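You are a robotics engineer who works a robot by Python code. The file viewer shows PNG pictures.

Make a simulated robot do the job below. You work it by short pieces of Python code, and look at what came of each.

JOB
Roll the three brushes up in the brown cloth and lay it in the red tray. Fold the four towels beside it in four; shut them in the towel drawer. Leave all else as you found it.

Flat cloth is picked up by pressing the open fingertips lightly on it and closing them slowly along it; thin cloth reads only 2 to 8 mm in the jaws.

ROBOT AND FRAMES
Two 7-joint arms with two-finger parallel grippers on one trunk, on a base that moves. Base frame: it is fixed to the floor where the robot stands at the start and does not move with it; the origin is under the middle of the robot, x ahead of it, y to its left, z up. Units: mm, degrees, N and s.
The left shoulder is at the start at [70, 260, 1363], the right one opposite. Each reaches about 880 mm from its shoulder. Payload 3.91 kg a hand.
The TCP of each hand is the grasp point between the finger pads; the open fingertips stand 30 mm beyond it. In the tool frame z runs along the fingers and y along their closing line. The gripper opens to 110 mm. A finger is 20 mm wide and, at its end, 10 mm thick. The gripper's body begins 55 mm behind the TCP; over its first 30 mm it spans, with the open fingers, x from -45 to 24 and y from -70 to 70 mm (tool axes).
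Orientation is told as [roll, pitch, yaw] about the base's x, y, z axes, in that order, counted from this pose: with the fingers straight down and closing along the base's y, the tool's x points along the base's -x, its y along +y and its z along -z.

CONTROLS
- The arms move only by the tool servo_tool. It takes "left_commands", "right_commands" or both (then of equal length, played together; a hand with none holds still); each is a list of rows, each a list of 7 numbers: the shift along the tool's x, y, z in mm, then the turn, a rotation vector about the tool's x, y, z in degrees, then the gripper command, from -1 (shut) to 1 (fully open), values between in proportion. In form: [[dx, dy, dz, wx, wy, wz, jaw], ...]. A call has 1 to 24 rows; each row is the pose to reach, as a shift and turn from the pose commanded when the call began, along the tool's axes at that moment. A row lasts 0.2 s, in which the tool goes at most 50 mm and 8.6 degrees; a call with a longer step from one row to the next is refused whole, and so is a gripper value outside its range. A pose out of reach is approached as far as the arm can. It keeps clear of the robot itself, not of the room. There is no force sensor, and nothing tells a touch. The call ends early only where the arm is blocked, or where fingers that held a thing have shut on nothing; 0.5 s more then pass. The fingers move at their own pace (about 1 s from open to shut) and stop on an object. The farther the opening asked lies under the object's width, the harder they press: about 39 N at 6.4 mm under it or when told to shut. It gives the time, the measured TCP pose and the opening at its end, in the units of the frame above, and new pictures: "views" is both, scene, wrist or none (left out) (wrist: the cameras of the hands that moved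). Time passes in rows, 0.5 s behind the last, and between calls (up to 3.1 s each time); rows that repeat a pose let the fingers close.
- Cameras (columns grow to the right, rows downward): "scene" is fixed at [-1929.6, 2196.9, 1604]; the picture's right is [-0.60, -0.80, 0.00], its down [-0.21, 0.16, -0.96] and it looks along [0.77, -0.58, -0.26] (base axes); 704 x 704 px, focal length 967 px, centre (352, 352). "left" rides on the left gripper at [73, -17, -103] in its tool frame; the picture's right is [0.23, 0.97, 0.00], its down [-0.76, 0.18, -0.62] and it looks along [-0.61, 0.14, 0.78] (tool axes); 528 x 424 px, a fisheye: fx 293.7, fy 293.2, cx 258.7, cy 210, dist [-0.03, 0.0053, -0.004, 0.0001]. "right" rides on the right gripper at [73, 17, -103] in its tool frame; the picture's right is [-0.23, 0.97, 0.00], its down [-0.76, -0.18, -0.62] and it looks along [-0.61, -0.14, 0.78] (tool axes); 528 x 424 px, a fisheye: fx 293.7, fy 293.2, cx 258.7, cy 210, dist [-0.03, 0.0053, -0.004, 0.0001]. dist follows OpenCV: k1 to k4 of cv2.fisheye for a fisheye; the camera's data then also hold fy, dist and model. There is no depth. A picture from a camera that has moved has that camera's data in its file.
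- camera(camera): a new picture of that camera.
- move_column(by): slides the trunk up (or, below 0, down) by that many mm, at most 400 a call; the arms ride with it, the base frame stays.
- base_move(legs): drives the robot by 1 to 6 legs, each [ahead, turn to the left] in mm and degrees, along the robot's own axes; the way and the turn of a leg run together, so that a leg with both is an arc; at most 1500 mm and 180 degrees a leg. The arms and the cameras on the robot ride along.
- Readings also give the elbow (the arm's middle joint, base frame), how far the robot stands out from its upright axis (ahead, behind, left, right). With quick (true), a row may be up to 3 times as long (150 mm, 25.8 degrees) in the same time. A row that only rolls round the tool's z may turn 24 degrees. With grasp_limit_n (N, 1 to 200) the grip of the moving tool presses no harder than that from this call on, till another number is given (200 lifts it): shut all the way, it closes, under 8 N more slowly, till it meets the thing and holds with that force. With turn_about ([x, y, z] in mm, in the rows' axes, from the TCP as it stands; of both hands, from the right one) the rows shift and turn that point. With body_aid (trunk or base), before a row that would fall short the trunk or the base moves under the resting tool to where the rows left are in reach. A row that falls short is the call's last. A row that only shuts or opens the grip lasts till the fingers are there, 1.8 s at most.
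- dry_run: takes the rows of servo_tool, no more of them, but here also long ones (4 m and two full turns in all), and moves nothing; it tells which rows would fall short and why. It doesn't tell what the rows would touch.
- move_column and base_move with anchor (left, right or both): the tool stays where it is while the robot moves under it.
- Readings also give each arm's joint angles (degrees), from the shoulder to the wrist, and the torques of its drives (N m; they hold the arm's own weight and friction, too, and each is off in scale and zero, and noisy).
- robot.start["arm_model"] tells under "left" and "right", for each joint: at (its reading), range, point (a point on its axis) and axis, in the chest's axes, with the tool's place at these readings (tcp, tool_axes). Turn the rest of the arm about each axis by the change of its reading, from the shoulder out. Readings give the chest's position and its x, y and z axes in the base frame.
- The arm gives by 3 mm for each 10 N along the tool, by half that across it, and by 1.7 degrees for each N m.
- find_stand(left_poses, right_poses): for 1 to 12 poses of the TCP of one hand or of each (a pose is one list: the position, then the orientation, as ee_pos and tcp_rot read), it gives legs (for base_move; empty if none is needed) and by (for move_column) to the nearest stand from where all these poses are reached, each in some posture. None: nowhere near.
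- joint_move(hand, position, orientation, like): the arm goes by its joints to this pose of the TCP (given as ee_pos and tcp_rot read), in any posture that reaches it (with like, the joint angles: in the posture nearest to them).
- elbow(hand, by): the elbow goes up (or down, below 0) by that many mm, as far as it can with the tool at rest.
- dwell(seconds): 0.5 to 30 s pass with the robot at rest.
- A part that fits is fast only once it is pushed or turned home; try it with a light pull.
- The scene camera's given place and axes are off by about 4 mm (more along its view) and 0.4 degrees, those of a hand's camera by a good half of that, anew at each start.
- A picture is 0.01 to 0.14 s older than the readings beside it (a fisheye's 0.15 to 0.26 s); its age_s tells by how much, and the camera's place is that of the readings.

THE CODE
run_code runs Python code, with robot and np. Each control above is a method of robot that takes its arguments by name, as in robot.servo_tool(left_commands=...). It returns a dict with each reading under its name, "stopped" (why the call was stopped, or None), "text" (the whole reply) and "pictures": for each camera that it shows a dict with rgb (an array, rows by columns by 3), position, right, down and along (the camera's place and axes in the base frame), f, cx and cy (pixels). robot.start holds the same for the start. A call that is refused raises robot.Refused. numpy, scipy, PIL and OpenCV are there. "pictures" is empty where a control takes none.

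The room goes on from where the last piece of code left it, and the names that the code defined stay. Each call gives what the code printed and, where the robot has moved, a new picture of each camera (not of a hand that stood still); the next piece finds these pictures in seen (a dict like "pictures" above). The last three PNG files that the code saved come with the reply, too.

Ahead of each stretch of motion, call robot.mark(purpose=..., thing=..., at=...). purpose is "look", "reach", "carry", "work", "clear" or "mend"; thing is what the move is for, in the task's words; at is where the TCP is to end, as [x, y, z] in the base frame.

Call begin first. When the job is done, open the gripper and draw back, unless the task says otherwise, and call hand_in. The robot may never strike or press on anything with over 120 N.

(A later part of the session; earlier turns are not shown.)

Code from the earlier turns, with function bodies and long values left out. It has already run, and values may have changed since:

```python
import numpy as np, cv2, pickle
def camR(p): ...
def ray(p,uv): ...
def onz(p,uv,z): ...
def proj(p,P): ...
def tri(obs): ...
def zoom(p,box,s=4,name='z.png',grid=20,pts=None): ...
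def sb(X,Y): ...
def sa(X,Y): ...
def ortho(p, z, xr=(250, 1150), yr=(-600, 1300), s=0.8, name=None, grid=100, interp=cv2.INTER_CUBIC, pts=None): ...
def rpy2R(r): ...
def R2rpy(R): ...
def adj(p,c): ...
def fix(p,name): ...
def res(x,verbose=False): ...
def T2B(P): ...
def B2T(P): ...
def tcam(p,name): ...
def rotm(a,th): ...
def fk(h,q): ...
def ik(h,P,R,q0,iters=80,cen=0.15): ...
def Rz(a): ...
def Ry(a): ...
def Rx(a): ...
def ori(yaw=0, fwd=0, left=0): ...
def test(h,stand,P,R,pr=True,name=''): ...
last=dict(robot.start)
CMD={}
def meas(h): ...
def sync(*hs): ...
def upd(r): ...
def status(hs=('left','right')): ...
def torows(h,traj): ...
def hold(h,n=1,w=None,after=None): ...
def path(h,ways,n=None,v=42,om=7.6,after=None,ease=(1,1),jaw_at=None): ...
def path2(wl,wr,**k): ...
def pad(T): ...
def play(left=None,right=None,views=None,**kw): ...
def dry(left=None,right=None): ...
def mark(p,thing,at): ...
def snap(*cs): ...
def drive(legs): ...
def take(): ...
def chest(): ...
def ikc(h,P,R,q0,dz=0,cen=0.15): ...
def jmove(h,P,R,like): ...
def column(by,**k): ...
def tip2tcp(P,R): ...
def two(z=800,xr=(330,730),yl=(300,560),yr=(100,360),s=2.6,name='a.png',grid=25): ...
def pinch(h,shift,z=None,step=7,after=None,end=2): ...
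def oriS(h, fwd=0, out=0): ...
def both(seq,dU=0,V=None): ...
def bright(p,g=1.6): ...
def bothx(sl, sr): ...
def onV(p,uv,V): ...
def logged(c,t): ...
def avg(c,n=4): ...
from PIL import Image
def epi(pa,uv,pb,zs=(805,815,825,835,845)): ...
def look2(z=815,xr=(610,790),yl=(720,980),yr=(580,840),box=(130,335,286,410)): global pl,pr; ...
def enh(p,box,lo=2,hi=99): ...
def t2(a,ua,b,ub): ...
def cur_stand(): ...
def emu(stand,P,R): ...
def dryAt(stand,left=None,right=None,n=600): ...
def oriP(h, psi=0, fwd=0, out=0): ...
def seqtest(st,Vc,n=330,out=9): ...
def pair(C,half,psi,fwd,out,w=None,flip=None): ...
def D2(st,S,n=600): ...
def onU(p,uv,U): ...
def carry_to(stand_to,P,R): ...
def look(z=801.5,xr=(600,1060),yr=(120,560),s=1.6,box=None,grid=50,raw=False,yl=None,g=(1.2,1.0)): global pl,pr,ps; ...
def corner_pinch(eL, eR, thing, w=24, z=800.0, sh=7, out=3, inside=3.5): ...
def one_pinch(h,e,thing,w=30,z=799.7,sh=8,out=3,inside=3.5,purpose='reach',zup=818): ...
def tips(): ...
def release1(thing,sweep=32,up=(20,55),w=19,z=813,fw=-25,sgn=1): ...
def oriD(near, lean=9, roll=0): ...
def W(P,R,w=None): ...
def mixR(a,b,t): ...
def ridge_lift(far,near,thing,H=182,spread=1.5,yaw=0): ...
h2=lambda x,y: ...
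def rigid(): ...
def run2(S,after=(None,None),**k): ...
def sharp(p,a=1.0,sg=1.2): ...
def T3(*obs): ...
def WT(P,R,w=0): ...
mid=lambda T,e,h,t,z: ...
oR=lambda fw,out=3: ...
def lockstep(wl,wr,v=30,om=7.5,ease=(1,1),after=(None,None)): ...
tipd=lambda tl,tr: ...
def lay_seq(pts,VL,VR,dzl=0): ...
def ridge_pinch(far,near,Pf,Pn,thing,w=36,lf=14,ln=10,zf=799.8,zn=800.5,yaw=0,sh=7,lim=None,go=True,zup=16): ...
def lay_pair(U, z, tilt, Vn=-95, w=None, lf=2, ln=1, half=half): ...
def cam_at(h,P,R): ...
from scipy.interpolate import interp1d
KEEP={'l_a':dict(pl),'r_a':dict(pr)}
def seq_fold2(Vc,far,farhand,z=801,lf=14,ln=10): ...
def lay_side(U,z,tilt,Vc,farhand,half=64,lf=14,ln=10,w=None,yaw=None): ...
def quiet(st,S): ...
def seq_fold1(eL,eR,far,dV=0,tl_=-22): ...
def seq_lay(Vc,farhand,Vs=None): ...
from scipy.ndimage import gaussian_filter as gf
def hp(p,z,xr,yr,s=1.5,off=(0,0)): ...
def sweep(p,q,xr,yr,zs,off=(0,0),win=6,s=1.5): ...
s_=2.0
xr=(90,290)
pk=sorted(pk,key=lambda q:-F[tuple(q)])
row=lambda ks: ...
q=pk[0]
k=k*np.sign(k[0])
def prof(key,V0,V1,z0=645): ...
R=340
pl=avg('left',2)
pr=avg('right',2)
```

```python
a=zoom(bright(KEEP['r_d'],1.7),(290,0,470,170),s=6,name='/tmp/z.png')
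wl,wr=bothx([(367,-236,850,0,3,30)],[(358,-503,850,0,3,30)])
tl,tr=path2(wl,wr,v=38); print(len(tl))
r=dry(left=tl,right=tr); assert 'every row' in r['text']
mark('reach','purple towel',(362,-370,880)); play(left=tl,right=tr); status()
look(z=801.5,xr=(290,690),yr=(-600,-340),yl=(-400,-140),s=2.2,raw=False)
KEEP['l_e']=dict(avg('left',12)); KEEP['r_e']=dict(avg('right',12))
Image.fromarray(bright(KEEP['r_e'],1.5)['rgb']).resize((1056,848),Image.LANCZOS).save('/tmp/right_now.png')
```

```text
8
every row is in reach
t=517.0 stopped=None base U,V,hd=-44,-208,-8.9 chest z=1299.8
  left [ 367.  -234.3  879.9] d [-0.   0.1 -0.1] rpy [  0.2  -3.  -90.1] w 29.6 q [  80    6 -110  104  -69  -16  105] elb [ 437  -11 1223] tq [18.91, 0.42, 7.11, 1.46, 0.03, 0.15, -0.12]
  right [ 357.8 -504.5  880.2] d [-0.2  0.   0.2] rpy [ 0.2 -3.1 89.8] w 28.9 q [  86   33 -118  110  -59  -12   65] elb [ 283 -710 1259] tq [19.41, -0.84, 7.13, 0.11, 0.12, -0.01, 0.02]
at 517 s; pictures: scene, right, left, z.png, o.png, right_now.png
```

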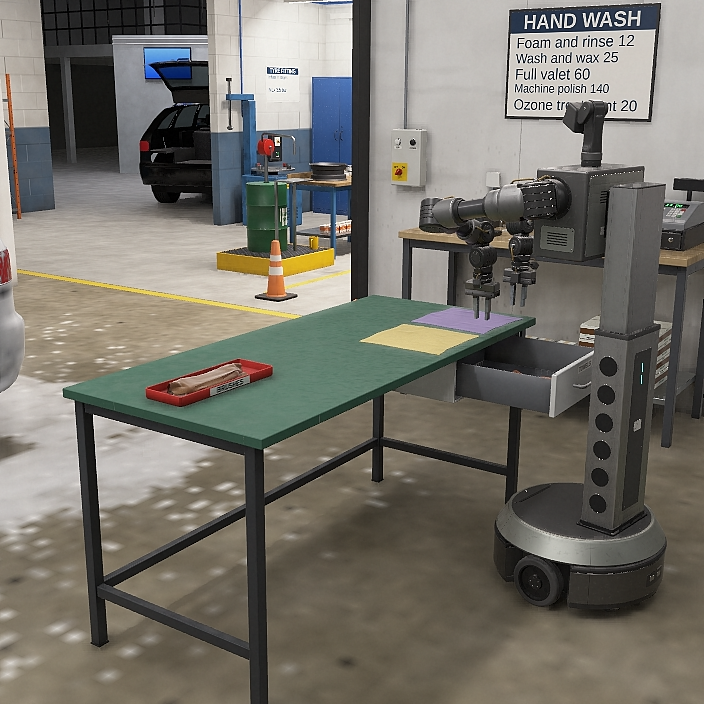

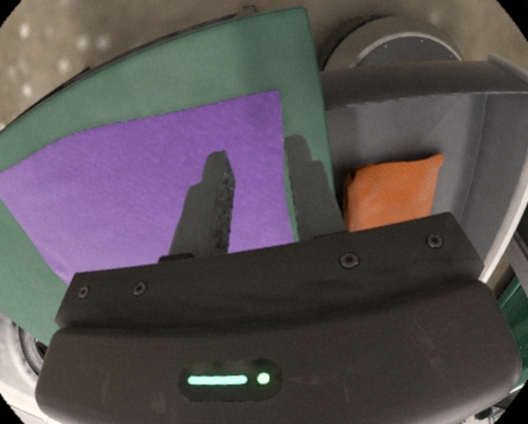

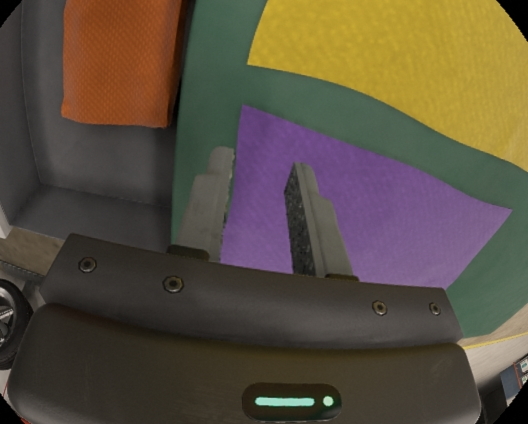

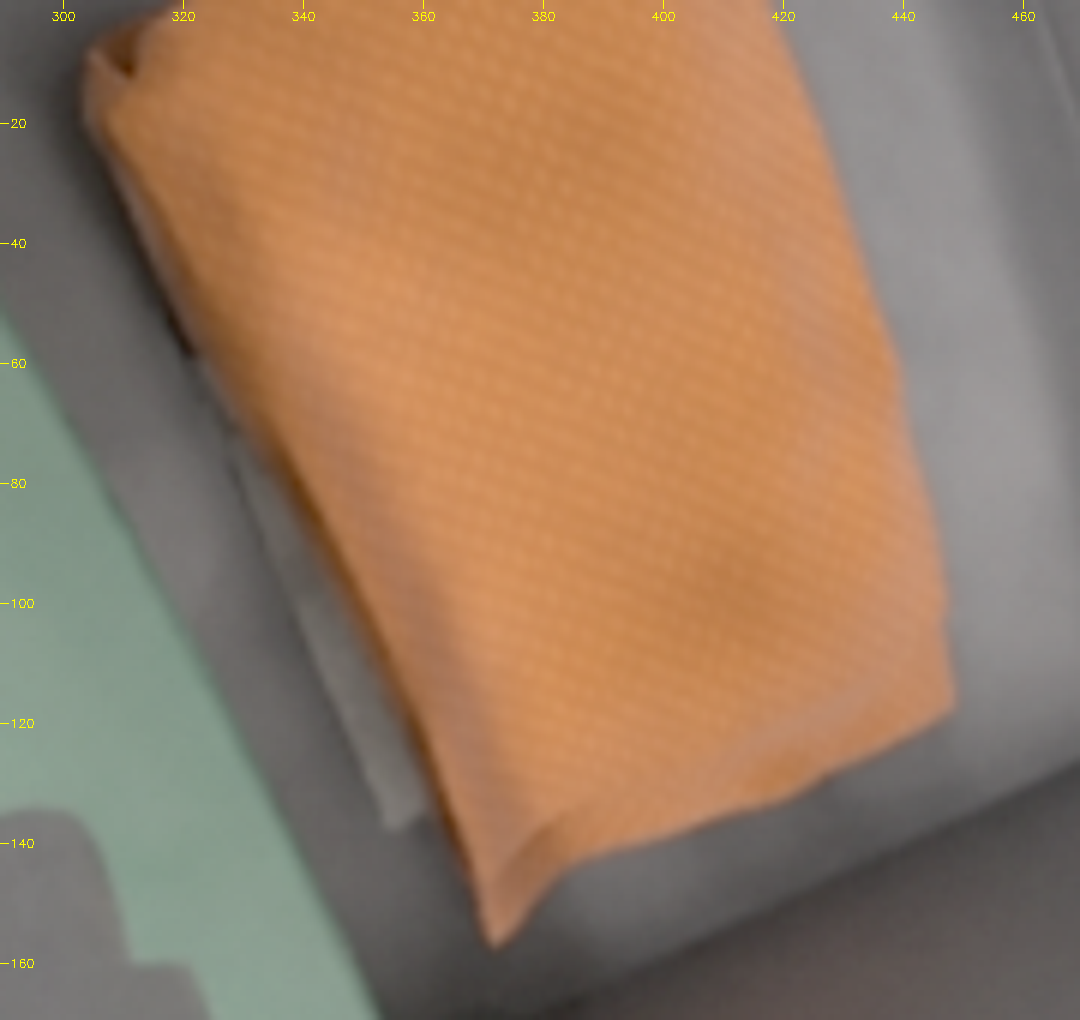

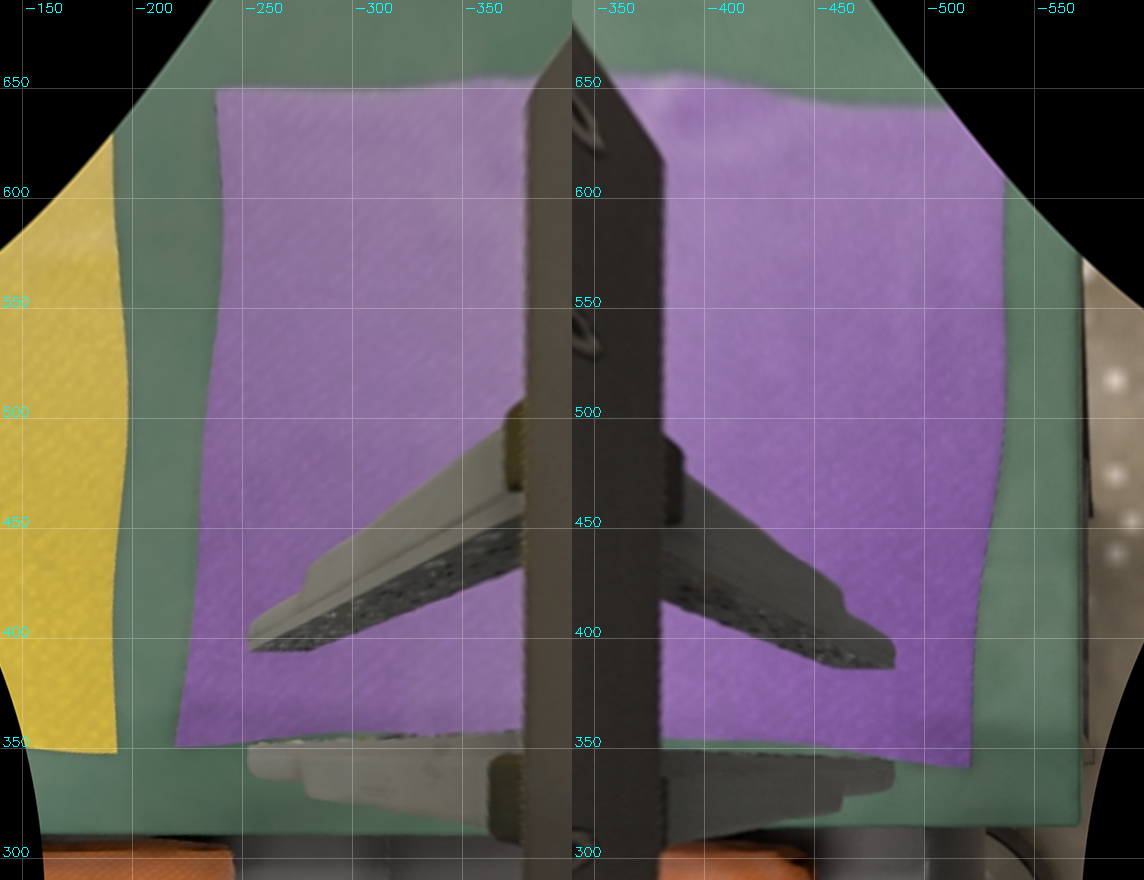

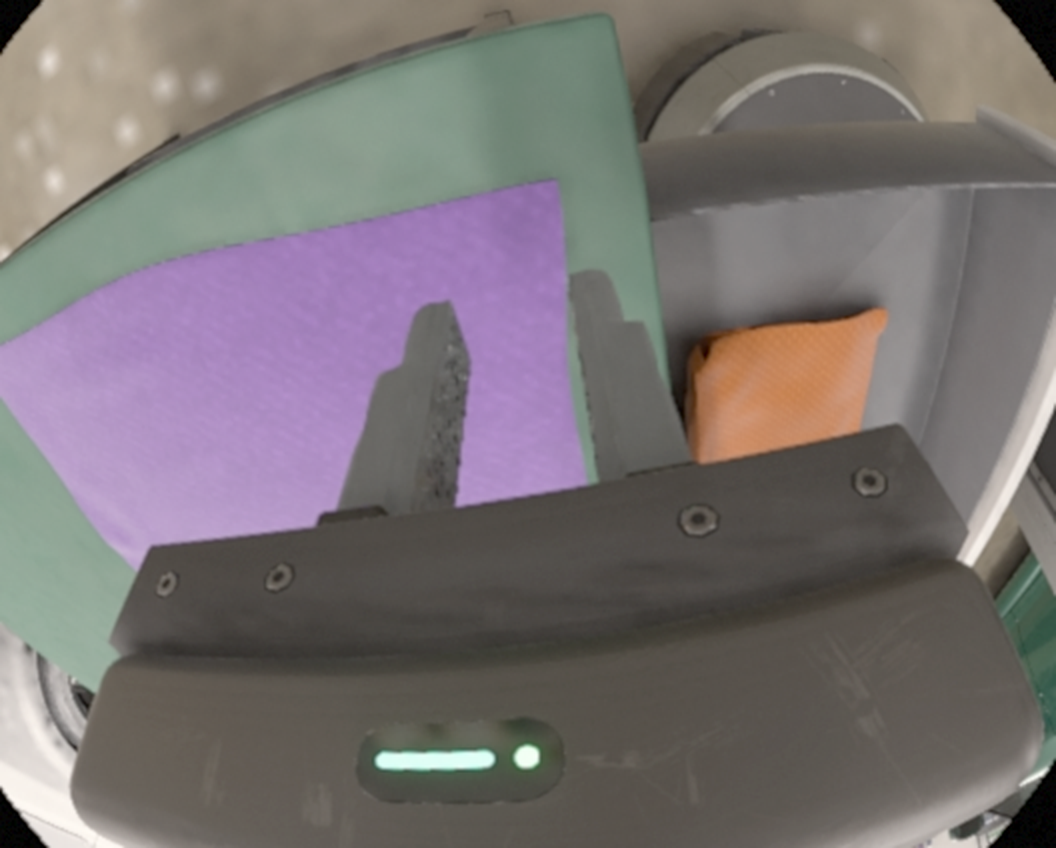

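```python
print(KEEP['r_e']['position'],KEEP['l_e']['position'])
pr=avg('right',24); pl=avg('left',24)
def enh(im,lo,hi): return np.clip((im.astype(float)-lo)/(hi-lo)*255,0,255).astype(np.uint8)
a=enh(zoom(pr,(335,140,455,225),s=9,name=None),10,215); b=enh(zoom(pl,(55,0,190,135),s=8,name=None),10,190)
Image.fromarray(np.vstack([a,b])).save('/tmp/z.png')
```

```text
[ 342.5 -580.4  978.6] [ 347.6 -153.2  975.3]
at 517 s; pictures: z.png
```

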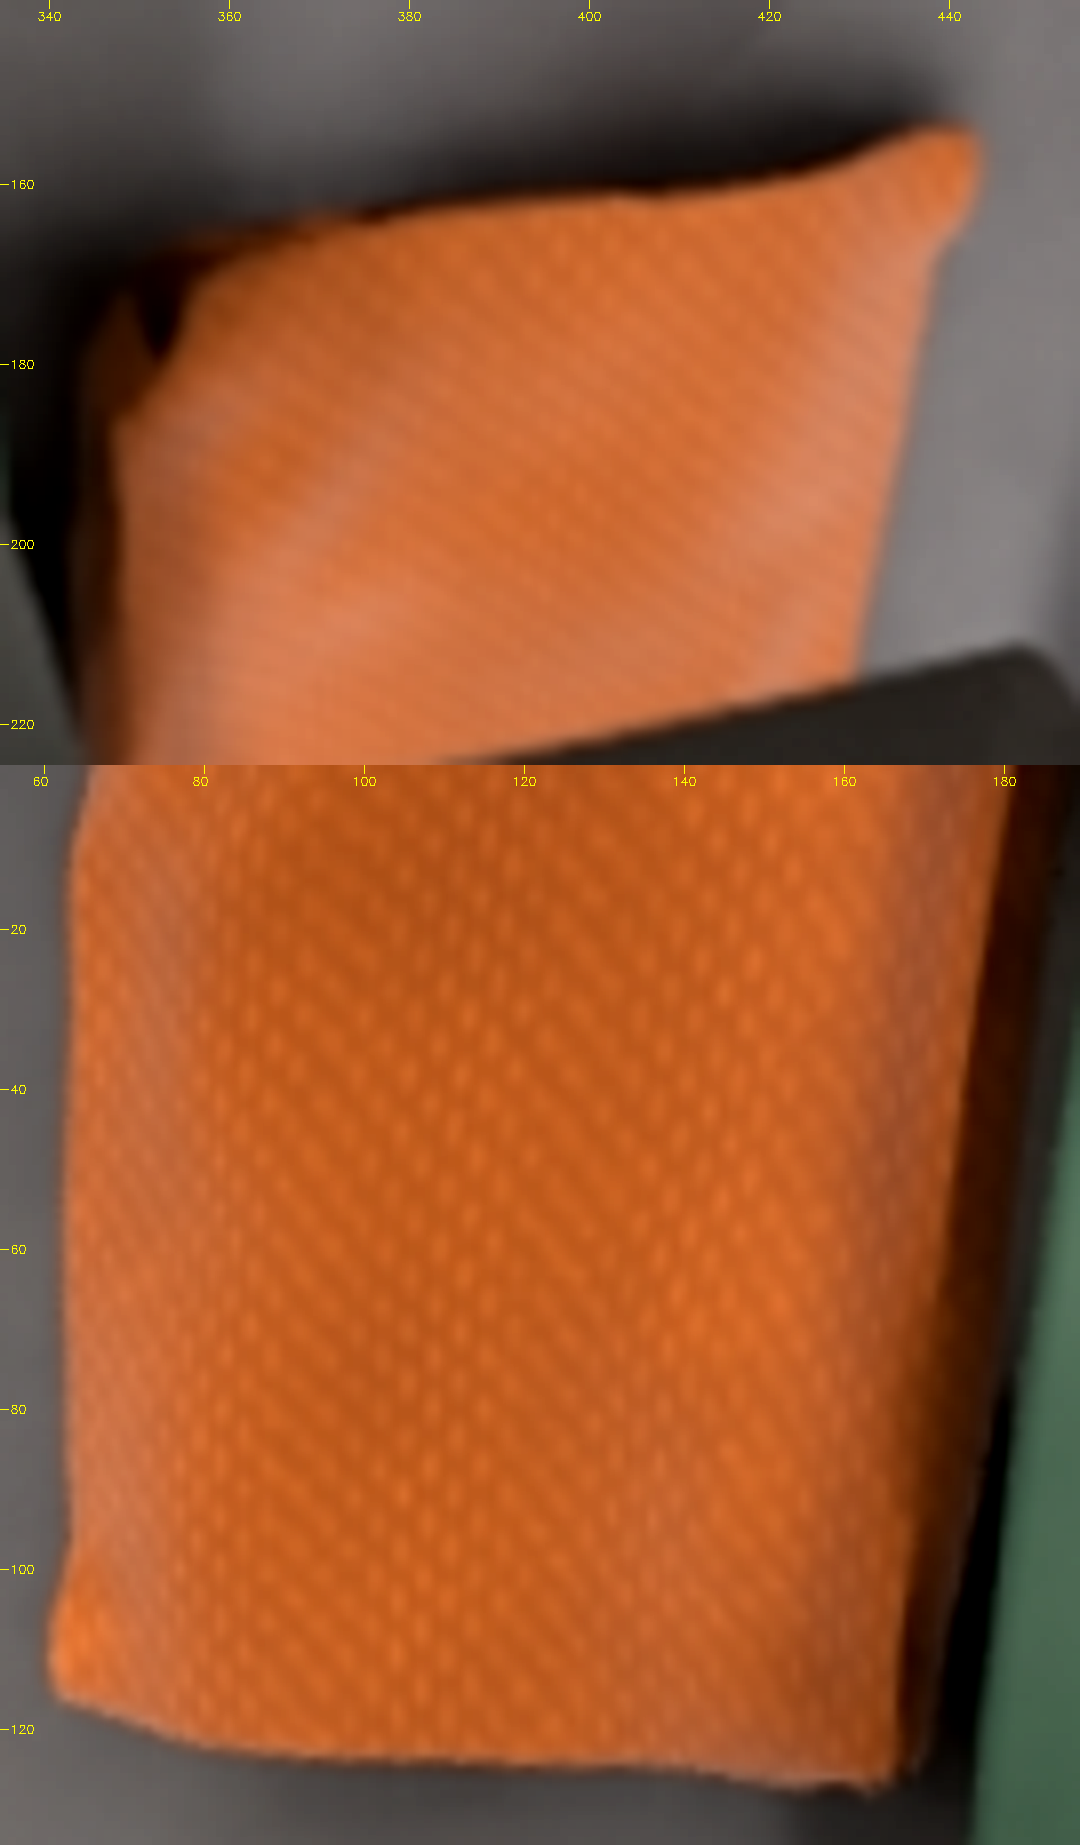

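```python
def curve_tri(p,e0,q,e1):
    s=np.linspace(0,1,200); E1=interp1d(np.linspace(0,1,len(e1)),np.array(e1,float),axis=0)(s)
    for uv in e0:
        best=min(((np.abs(np.concatenate(tri([(p,uv),(q,x)])[1])).sum(),i) for i,x in enumerate(E1)))
        print(uv,np.round(tri([(p,uv),(q,E1[best[1]])])[0],1),round(best[0],1))
curve_tri(pr,[(442,155),(437,154),(428,158),(420,160),(410,161.5),(400,161.5),(390,162),(380,163.5),(370,166.5),(362,169.5)],pl,[(61,115),(68,118),(78,121.5),(90,123.3),(110,124),(130,124.3),(142,125),(155,127),(164,128)])
print('hem'); curve_tri(KEEP['r_c'],[(153,93),(175,81),(200,68),(230,54),(260,42),(295,32)],KEEP['r_d'],[(415,-20),(419,0),(428,27),(438,56),(444,80),(447,100),(448.5,118)])
a=ortho(bright(pl,1.6),648,xr=(70,310),yr=(-360,-40),s=2,grid=50); b=ortho(bright(pr,1.6),648,xr=(70,310),yr=(-360,-40),s=2,grid=50)
c=ortho(bright(KEEP['r_d'],1.6),648,xr=(70,310),yr=(-360,-40),s=2,grid=50); d=ortho(bright(KEEP['l_d'],1.6),648,xr=(70,310),yr=(-360,-40),s=2,grid=50)
Image.fromarray(np.vstack([np.hstack([a,b]),np.hstack([c,d])])).save('/tmp/o.png')
```

```text
(442, 155) [ 106.8 -330.5  645.4] 0.2
(437, 154) [ 116.7 -333.5  644.9] 0.0
(428, 158) [ 136.8 -333.2  650.7] 0.0
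(420, 160) [ 151.7 -333.   652.1] 0.2
(410, 161.5) [ 169.  -332.6  651. ] 0.2
(400, 161.5) [ 184.1 -333.1  647.6] 0.2
(390, 162) [ 199.6 -333.   644.5] 0.2
(380, 163.5) [ 215.  -332.2  642.9] 0.0
(370, 166.5) [ 230.9 -330.6  643.8] 0.2
(362, 169.5) [ 244.2 -329.6  646.1] 0.2
hem
(153, 93) [ 102.8 -316.2  657.1] 6.1
(175, 81) [ 102.7 -288.6  641.4] 0.0
(200, 68) [ 102.9 -250.1  635.4] 0.0
(230, 54) [ 102.5 -205.   634.2] 0.3
(260, 42) [ 102.8 -161.6  635.2] 0.0
(295, 32) [ 106.1 -113.7  635.7] 0.2
at 517 s; pictures: o.png
```

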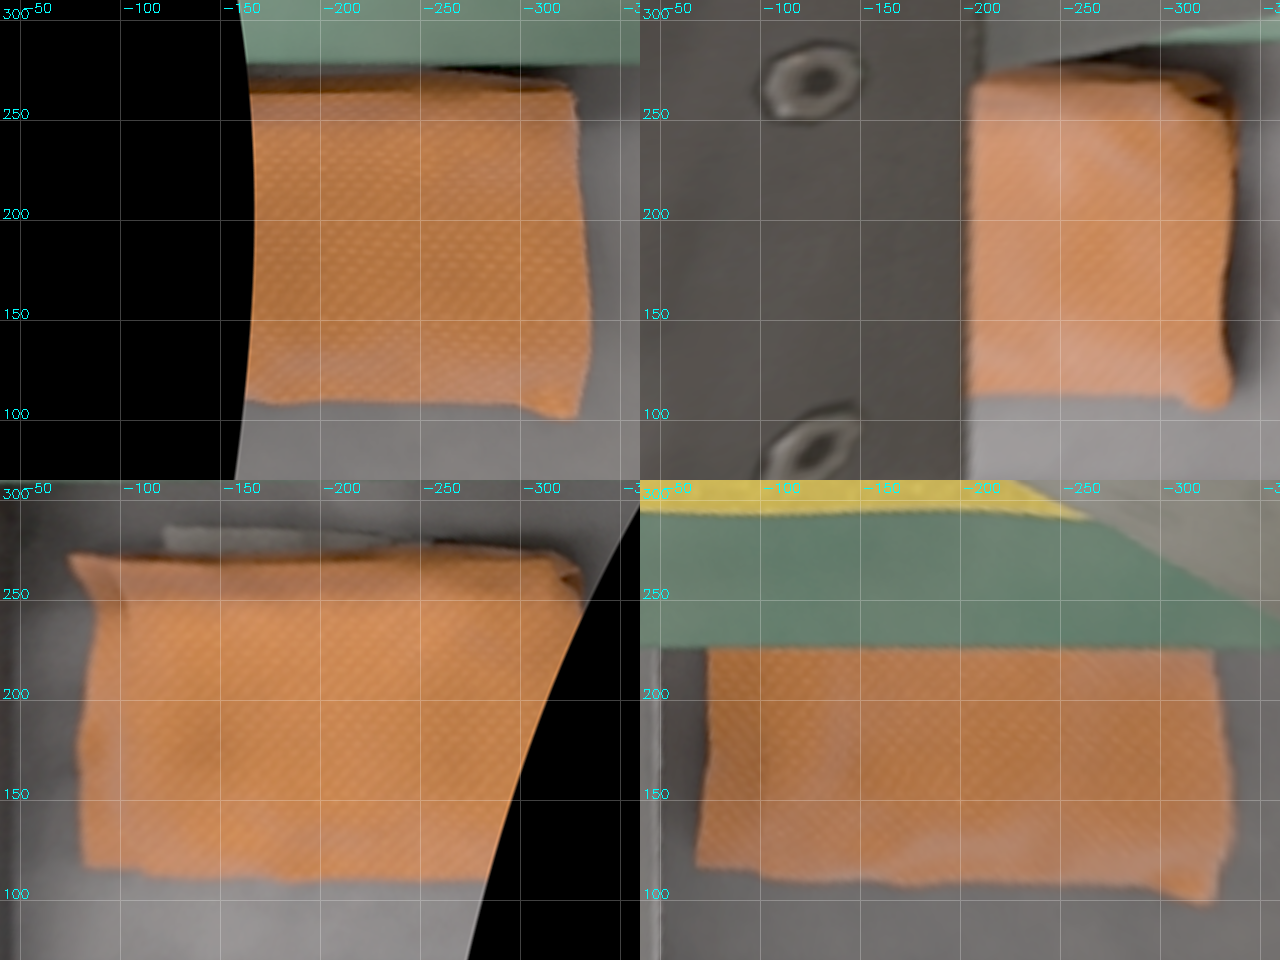

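```python
KEEP['l_e']=dict(pl); KEEP['r_e']=dict(pr)
s_=2.0; xr=(90,290); yr=(-345,-60); z0=648
Yg,Xg=np.meshgrid(yr[1]-(np.arange(int((yr[1]-yr[0])*s_))+.5)/s_, xr[1]-(np.arange(int((xr[1]-xr[0])*s_))+.5)/s_)
kk=np.array([0.1084,0.1084])
def demod(key,Z,sig=4.5):
    p=KEEP[key]; uv=proj(p,np.stack([Xg,Yg,Z],-1)).astype(np.float32)
    im=cv2.remap(p['rgb'],uv[...,0],uv[...,1],cv2.INTER_CUBIC).astype(np.float32)
    m=(im[...,0]>1.5*im[...,2]+8)&(im[...,0]>1.2*im[...,1]); m=gf(m.astype(np.float32),1.2*s_)>.97
    g=np.log(im[...,1]+im[...,0]*.5+20); g=(g-gf(g*m,2.2*s_)/(gf(m*1.,2.2*s_)+1e-6))*m
    d=g*np.exp(2j*np.pi*(kk[0]*Xg+kk[1]*Yg)); d=gf(d.real,sig*s_)+1j*gf(d.imag,sig*s_)
    c=np.array(p['position']); sens=(kk[0]*(Xg-c[0])+kk[1]*(Yg-c[1]))/(c[2]-Z)
    return d*m,m,sens
Z0=np.full_like(Xg,z0); Dm={k_:demod(k_,Z0) for k_ in KEEP}
outs=[]
for a,b in[('r_c','l_e'),('r_c','l_d'),('r_d','l_d'),('r_e','l_e'),('r_c','r_d'),('r_c','l_b')]:
    da,ma,sa=Dm[a]; db,mb,sb=Dm[b]; ph=np.angle(da*np.conj(db)); m=ma&mb
    print(a,b,'mm per cycle',np.round(1/np.median((sa-sb)[m]),1))
    hsv=np.stack([(ph/np.pi*90+90),np.full_like(ph,255),np.clip(np.sqrt(np.abs(da*db))/np.median(np.sqrt(np.abs(da*db))[m])*255,0,255)*m],-1).astype(np.uint8)
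    col=cv2.cvtColor(hsv,cv2.COLOR_HSV2RGB)
    for u in range(100,290,50): cv2.putText(col,str(u),(2,int((xr[1]-u)*s_)),0,.4,(255,255,255),1)
    for v in range(-300,-60,50): cv2.putText(col,str(v),(int((yr[1]-v)*s_),12),0,.4,(255,255,255),1)
    outs.append(col)
Image.fromarray(np.vstack([np.hstack(outs[i:i+2]) for i in(0,2,4)])).save('/tmp/z.png')
```

```text
r_c l_e mm per cycle 10.5
r_c l_d mm per cycle 6.2
r_d l_d mm per cycle 6.8
r_e l_e mm per cycle 7.0
r_c r_d mm per cycle 74.4
r_c l_b mm per cycle -16.6
at 517 s; pictures: z.png
```

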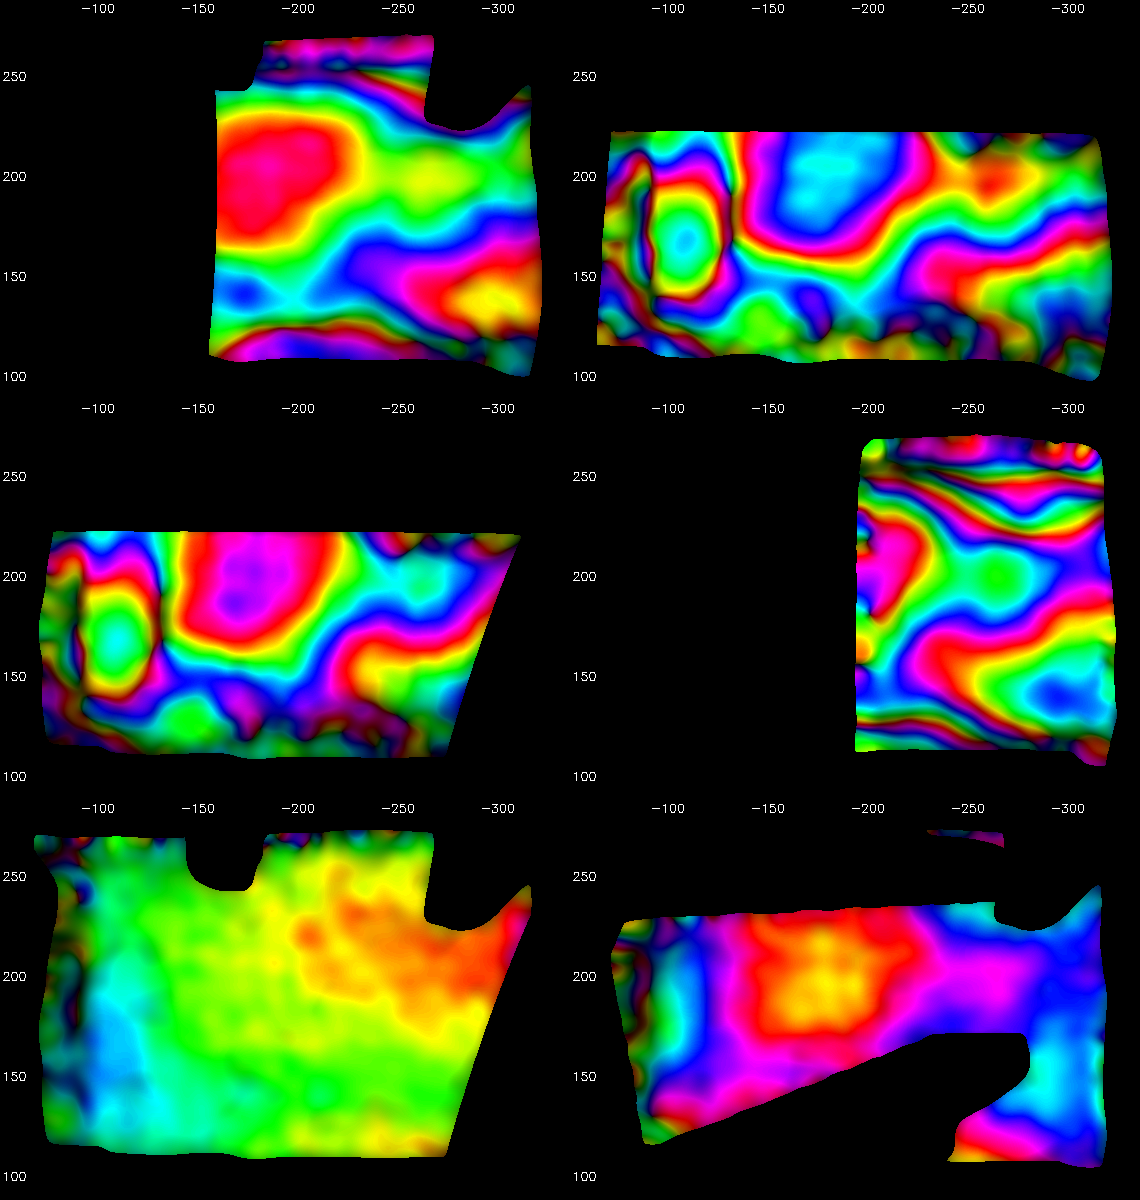

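```python
st=cur_stand()
for far in(500,492):
    S=seq_fold1((349,-236),(338,-506),far)+seq_fold2(-372,far,'right')
    print(far,quiet(st,S))
def corner_pinch(eL,eR,thing,w=30,z=799.7,sh=8,out=3,inside=3.5,lim=7):
    a=[(e[0]+inside+w/2,e[1]) for e in(eL,eR)]
    wl,wr=bothx(*[[(u,v,818,0,out,w),(u,v,z,0,out,w)] for u,v in a])
    tl,tr=path2(wl,wr,v=17)
    tl+=pinch('left',(sh,0,0),step=4,after=tl,end=1); tr+=pinch('right',(sh,0,0),step=4,after=tr,end=1)
    r=dry(left=tl,right=tr); assert 'every row' in r['text']
    mark('reach',thing,((a[0][0]+a[1][0])/2,(a[0][1]+a[1][1])/2,z+30))
    play(left=tl,right=tr,grasp_limit_n=lim); status()
    return [(u+sh,v) for u,v in a]
PP=corner_pinch((352,-236),(343.5,-506),'purple towel')
print(PP)
look(z=801.5,xr=(300,480),yr=(-570,-420),yl=(-330,-180),s=4,raw=False)
```

```text
500 OK
492 OK
every row is in reach
t=520.4 stopped=None base U,V,hd=-44,-208,-8.9 chest z=1299.8
  left [ 377.3 -235.   832.2] d [-1.2 -0.5  2.5] rpy [  0.2  -3.  -90.2] w 8.9 q [  75    6 -112   95  -64  -18   97] elb [ 428  -11 1189] tq [18.1, 0.63, 4.5, 0.41, -0.43, -0.02, -0.11]
  right [ 370.3 -506.2  831.9] d [0.3 1.3 2.2] rpy [-0.2 -2.9 90.2] w 1.9 q [  80   31 -119  101  -55  -13   58] elb [ 285 -698 1224] tq [17.11, 0.91, 5.22, -0.08, -0.17, -0.16, -0.01]
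[(378.5, -236), (370.0, -506)]
at 520 s; pictures: scene, right, left, o.png
```

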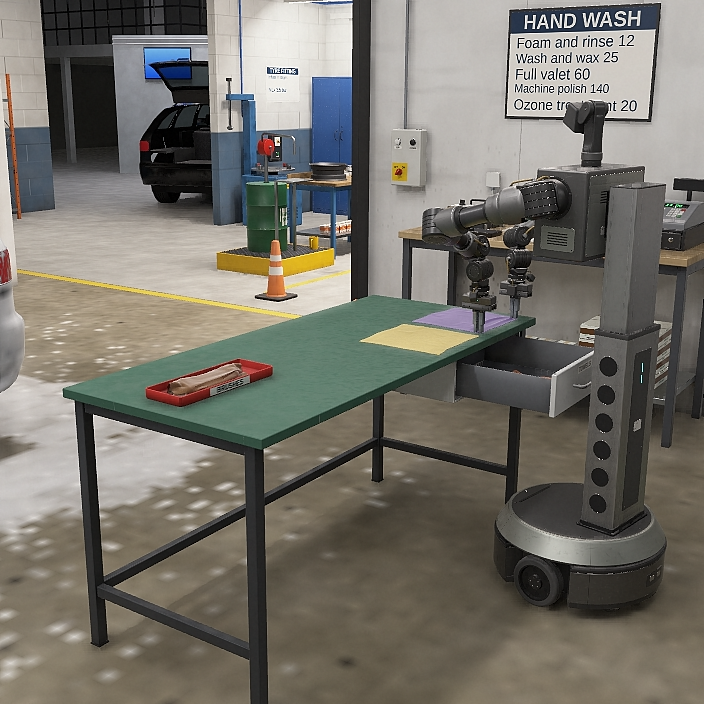

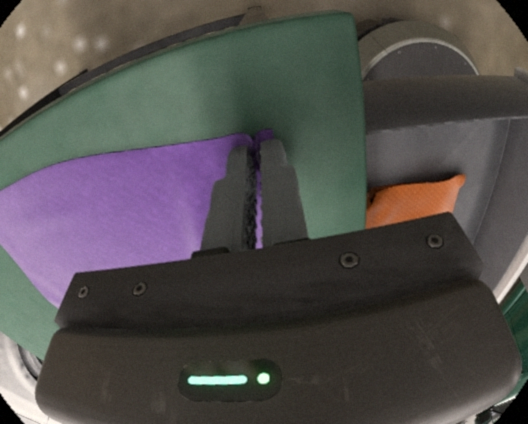

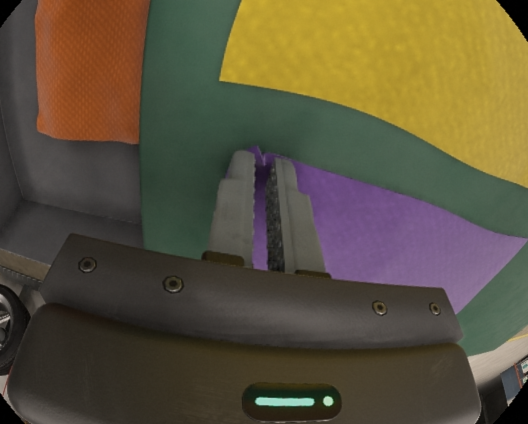

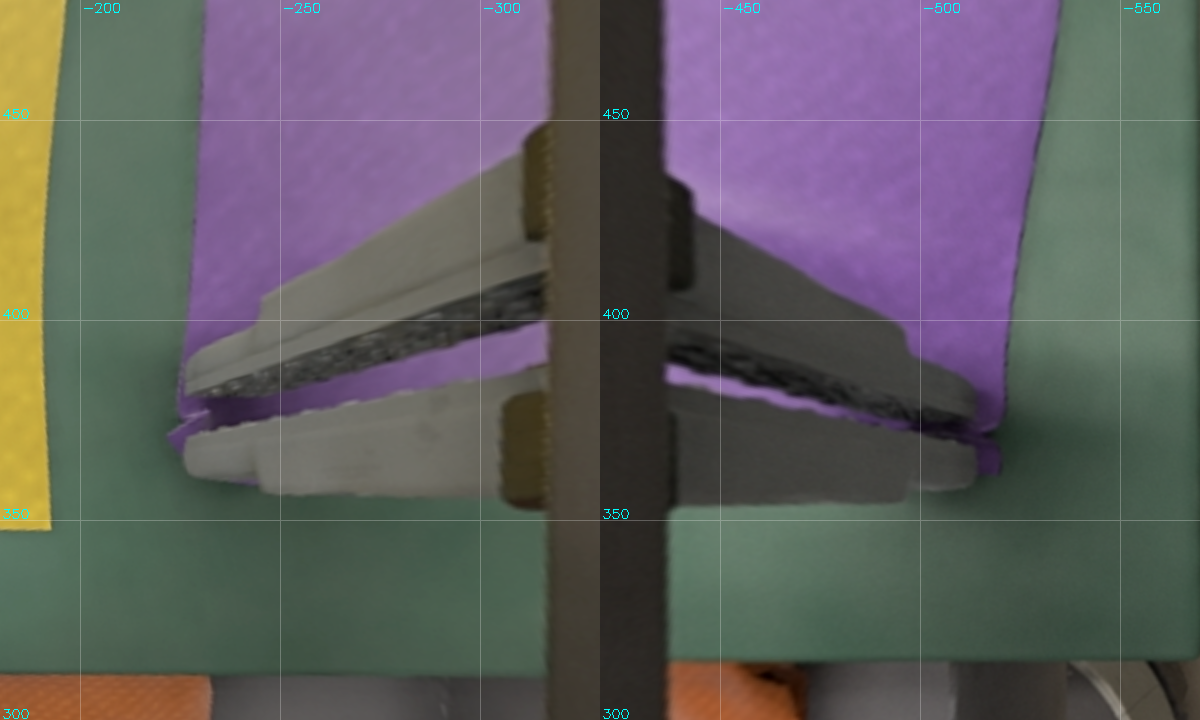

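```python
tl=[(CMD['left'][0]+[0,0,1.2],CMD['left'][1],0)]; tr=[(CMD['right'][0]+[0,0,1.2],CMD['right'][1],0)]
tl+=hold('left',1,after=tl); tr+=hold('right',1,after=tr)
mark('work','purple towel',(303,-365,963)); play(left=tl,right=tr,grasp_limit_n=14); print(last['left_grip_width'],last['right_grip_width'])
assert 1<last['left_grip_width']<6 and 1<last['right_grip_width']<6
far=498
wl,wr=bothx([(376,-236,825,-3,3,0),(350,-234,885,-14,3,0),(far-195,-231,935,-22,3,0)],[(369,-506,825,-3,3,0),(347,-504,885,-14,3,0),(far-196,-501,935,-22,3,0)])
tl,tr=path2(wl,wr,v=22); print(len(tl),tipd(tl,tr))
r=dry(left=tl,right=tr); assert 'every row' in r['text']
play(left=tl,right=tr); status()
look(z=801.5,xr=(290,620),yr=(-580,-330),yl=(-410,-160),s=2.4,raw=False,box=(390,270,560,350))
```

```text
6.7 1.9
Traceback (most recent call last):
  File "code232", line 4, in <module>
    assert 1<last['left_grip_width']<6 and 1<last['right_grip_width']<6
           ^^^^^^^^^^^^^^^^^^^^^^^^^^^^^^^^^^^^^^^^^^^^^^^^^^^^^^^^^^^^
AssertionError
at 521 s; pictures: scene
```

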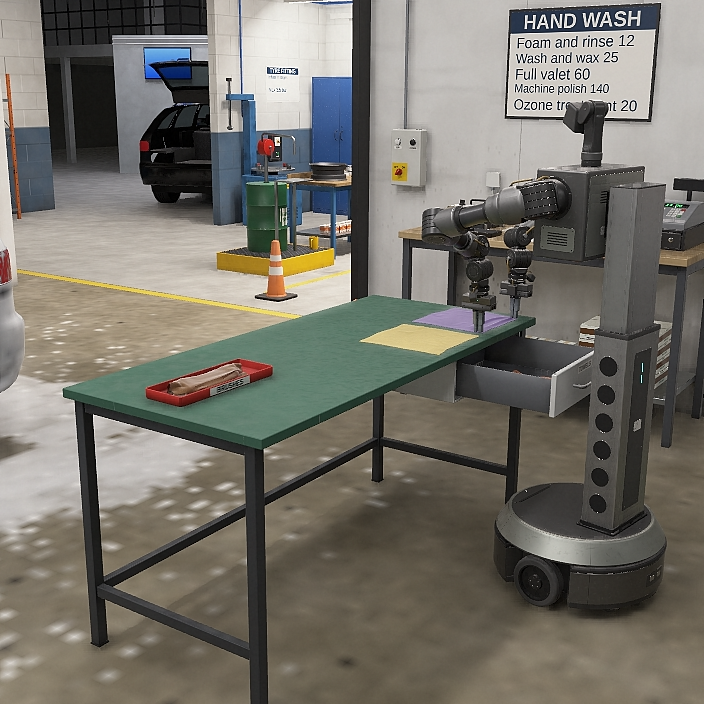

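```python
status(); pl=avg('left',8); zoom(bright(pl,1.7),(215,130,325,240),s=8,name='/tmp/z.png');
```

```text
t=521.4 stopped=None base U,V,hd=-44,-208,-8.9 chest z=1299.8
  left [ 377.9 -235.3  832.6] d [-0.6 -0.9  1.7] rpy [  0.2  -3.2 -90.3] w 6.7 q [  75    6 -112   95  -64  -18   97] elb [ 427  -10 1189] tq [18.5, 0.55, 5.33, 0.32, -0.43, 0.05, -0.08]
  right [ 370.2 -506.4  832.1] d [0.2 1.1 1.2] rpy [-0.4 -3.2 90.2] w 1.9 q [  80   31 -119  101  -55  -14   58] elb [ 284 -699 1224] tq [18.91, 0.74, 5.52, -0.49, -0.33, -0.29, 0.0]
at 521 s; pictures: z.png
```

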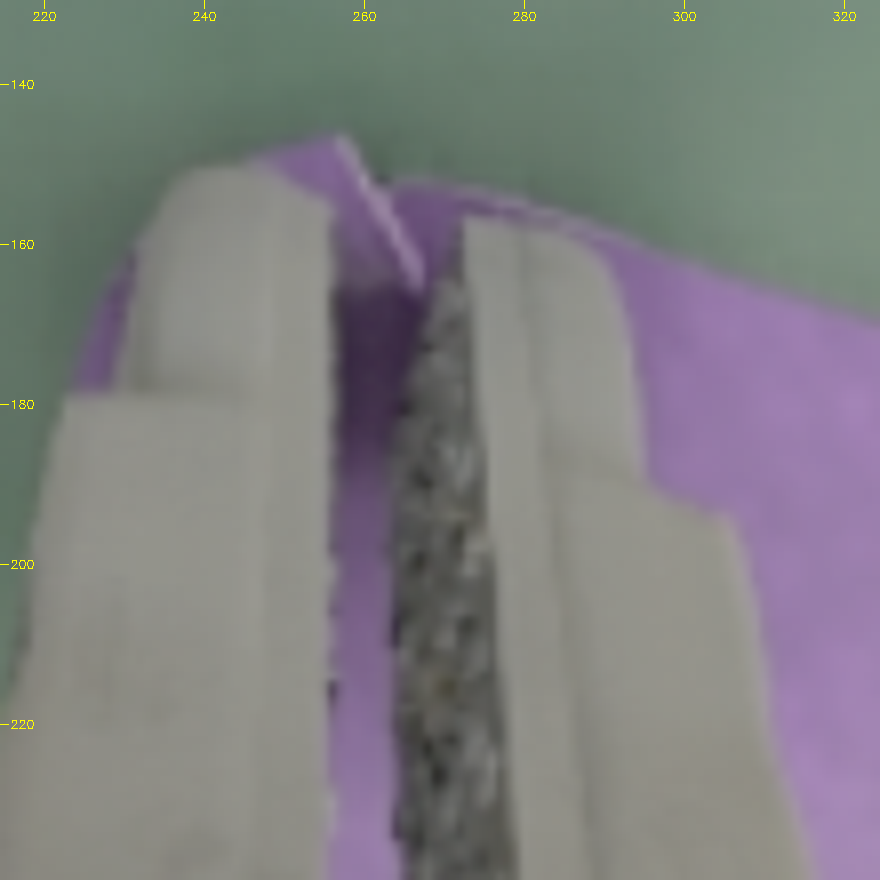

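```python
far=498
wl,wr=bothx([(377,-236,822,-2,3,0),(350,-234,885,-14,3,0),(far-195,-231,935,-22,3,0)],[(369,-506,822,-2,3,0),(347,-504,885,-14,3,0),(far-196,-501,935,-22,3,0)])
tl,tr=path2(wl,wr,v=20); print(len(tl),tipd(tl,tr))
r=dry(left=tl,right=tr); assert 'every row' in r['text']
mark('work','purple towel',(314,-366,963)); play(left=tl,right=tr); status()
look(z=801.5,xr=(290,620),yr=(-580,-330),yl=(-410,-160),s=2.4,raw=False,box=(390,270,560,350))
```

```text
10 [270, 270, 270, 270, 270, 270, 270, 270, 270, 270]
every row is in reach
t=523.9 stopped=None base U,V,hd=-44,-208,-8.9 chest z=1298.5
  left [ 314.1 -229.5  963.4] d [-0.1 -0.   0.6] rpy [-21.7  -2.9 -88.8] w 1.9 q [  86   10 -103  110  -68   12  109] elb [ 445   13 1268] tq [18.82, 0.61, 6.89, 0.44, 0.12, 0.39, -0.1]
  right [ 312.7 -502.4  963.1] d [-0.5  0.2  0.3] rpy [22.  -2.8 89. ] w 1.9 q [  95   30 -117  111  -70   17   69] elb [ 294 -697 1315] tq [19.73, -1.37, 6.93, -0.73, -0.13, 0.28, 0.07]
at 524 s; pictures: scene, right, left, o.png
```

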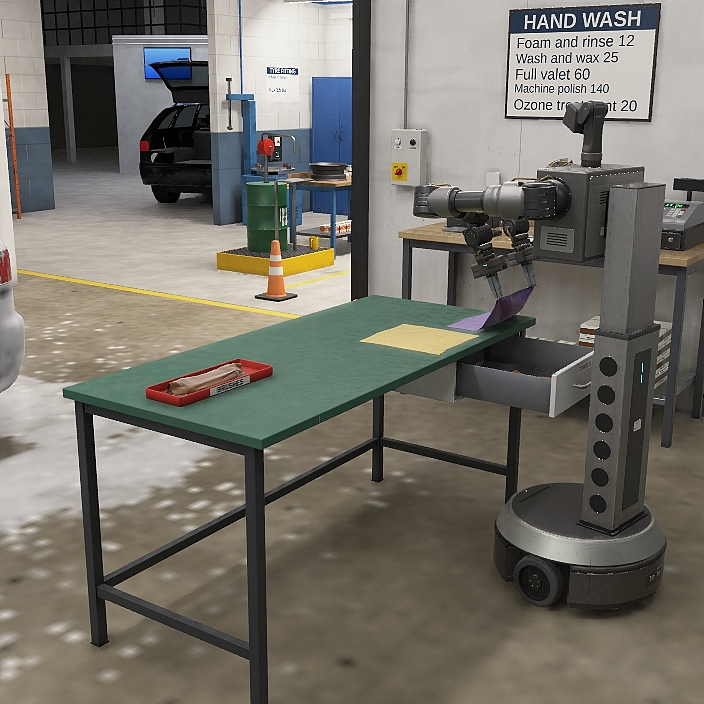

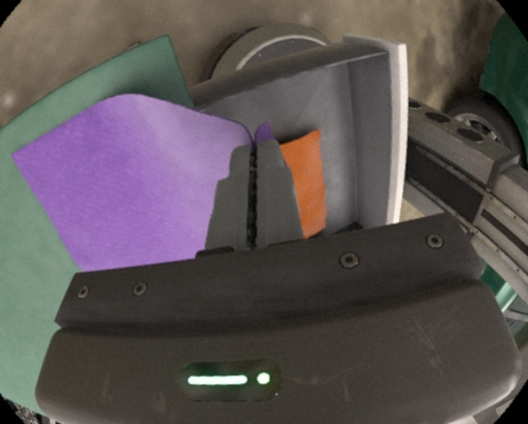

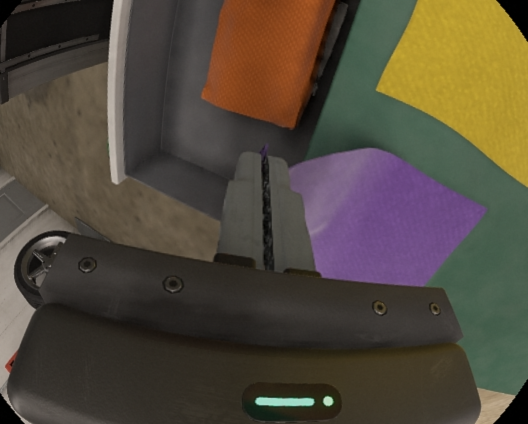

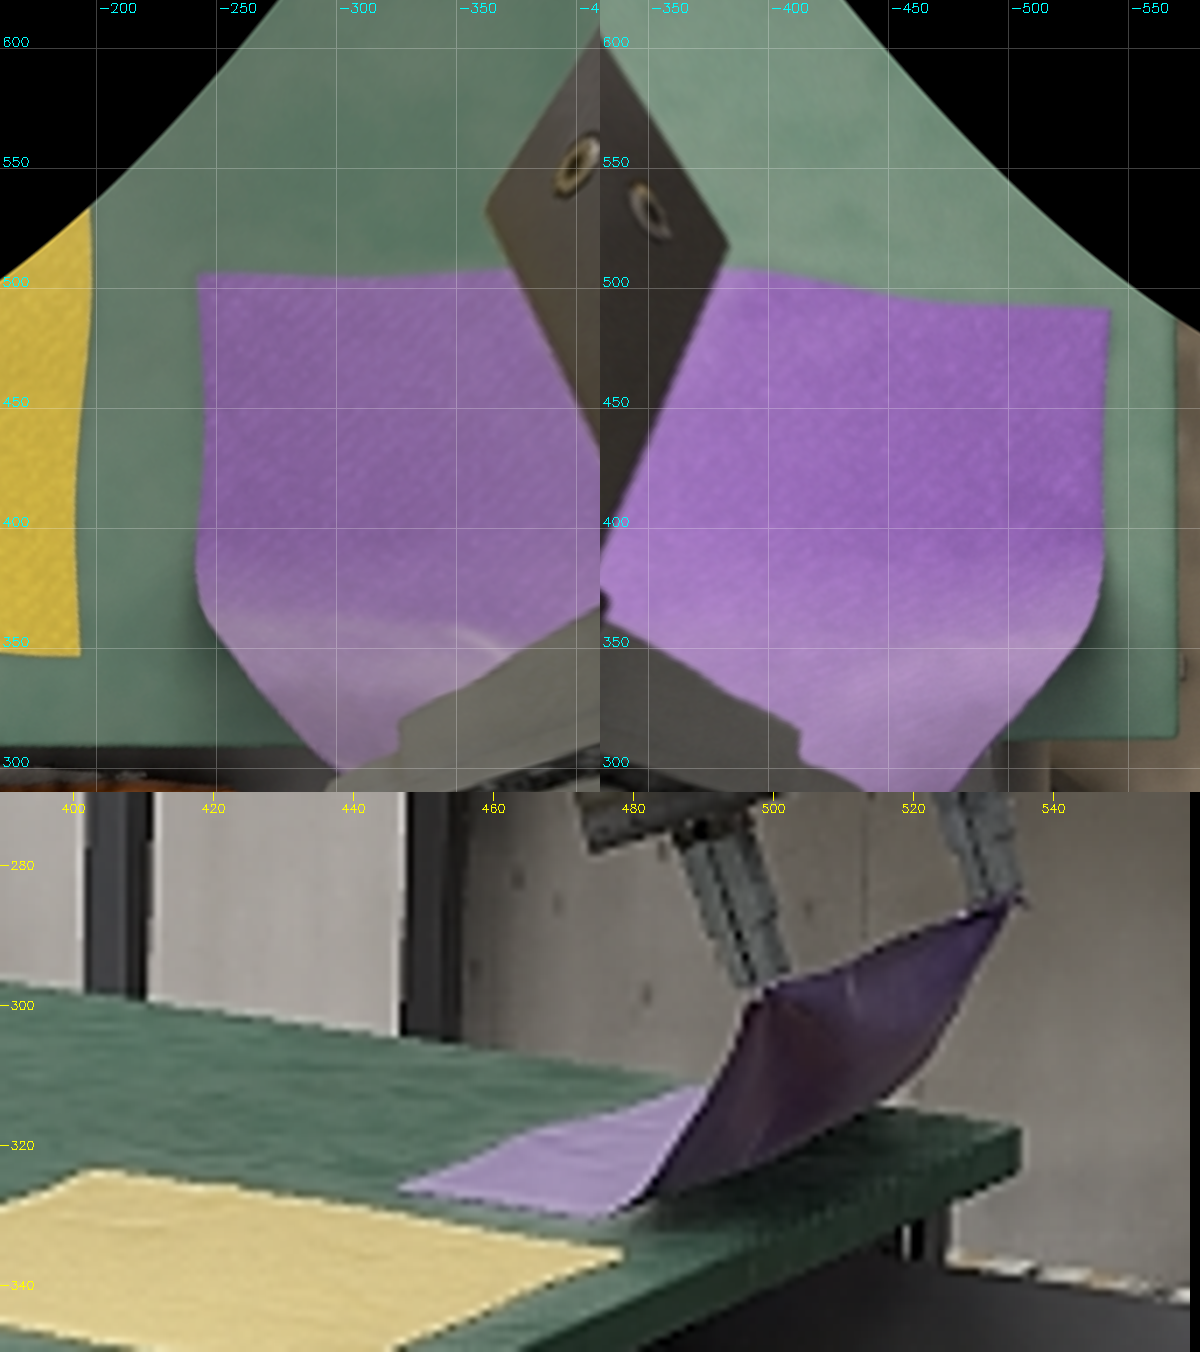

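```python
eL=(506-32,-258); eR=(491-32,-527.6)
def foldway(e,V0,U0):
    return [(U0+40,V0+(e[1]-V0)*.3,912,-22,3,0),(e[0]-55,V0+(e[1]-V0)*.8,870,-23,3,0),(e[0]-10,e[1],828,-25,3,0),(e[0],e[1],813,-25,3,0)]
wl,wr=bothx(foldway(eL,-231,303),foldway(eR,-501,300))
tl,tr=lockstep(wl,wr,v=24); print(len(tl),tipd(tl,tr))
r=dry(left=tl,right=tr); assert 'every row' in r['text']
mark('work','purple towel',(wl[-1][0]+wr[-1][0])/2); play(left=tl,right=tr); status()
look(z=802.5,xr=(290,560),yr=(-580,-330),yl=(-410,-160),s=2.4,raw=False,box=(410,280,560,350))
```

```text
11 [270, 270, 270, 270, 270, 270, 270, 270, 270, 270, 270]
every row is in reach
t=526.6 stopped=None base U,V,hd=-44,-208,-8.9 chest z=1298.6
  left [ 486.1 -257.3  840.2] d [-0.5 -0.9  0. ] rpy [-24.8  -2.7 -88.7] w 1.9 q [  77  -13 -133   33  -64   48   64] elb [ 395 -125 1194] tq [23.35, -0.42, 2.16, -3.57, -0.5, 0.41, -0.04]
  right [ 471.4 -528.8  839.9] d [-0.2  0.4 -0.3] rpy [24.9 -2.6 88.8] w 1.9 q [  78    0 -146   33  -66   52   30] elb [ 349 -515 1196] tq [24.9, -1.12, 2.18, -4.83, -0.59, 0.05, 0.15]
at 527 s; pictures: scene, right, left, o.png
```

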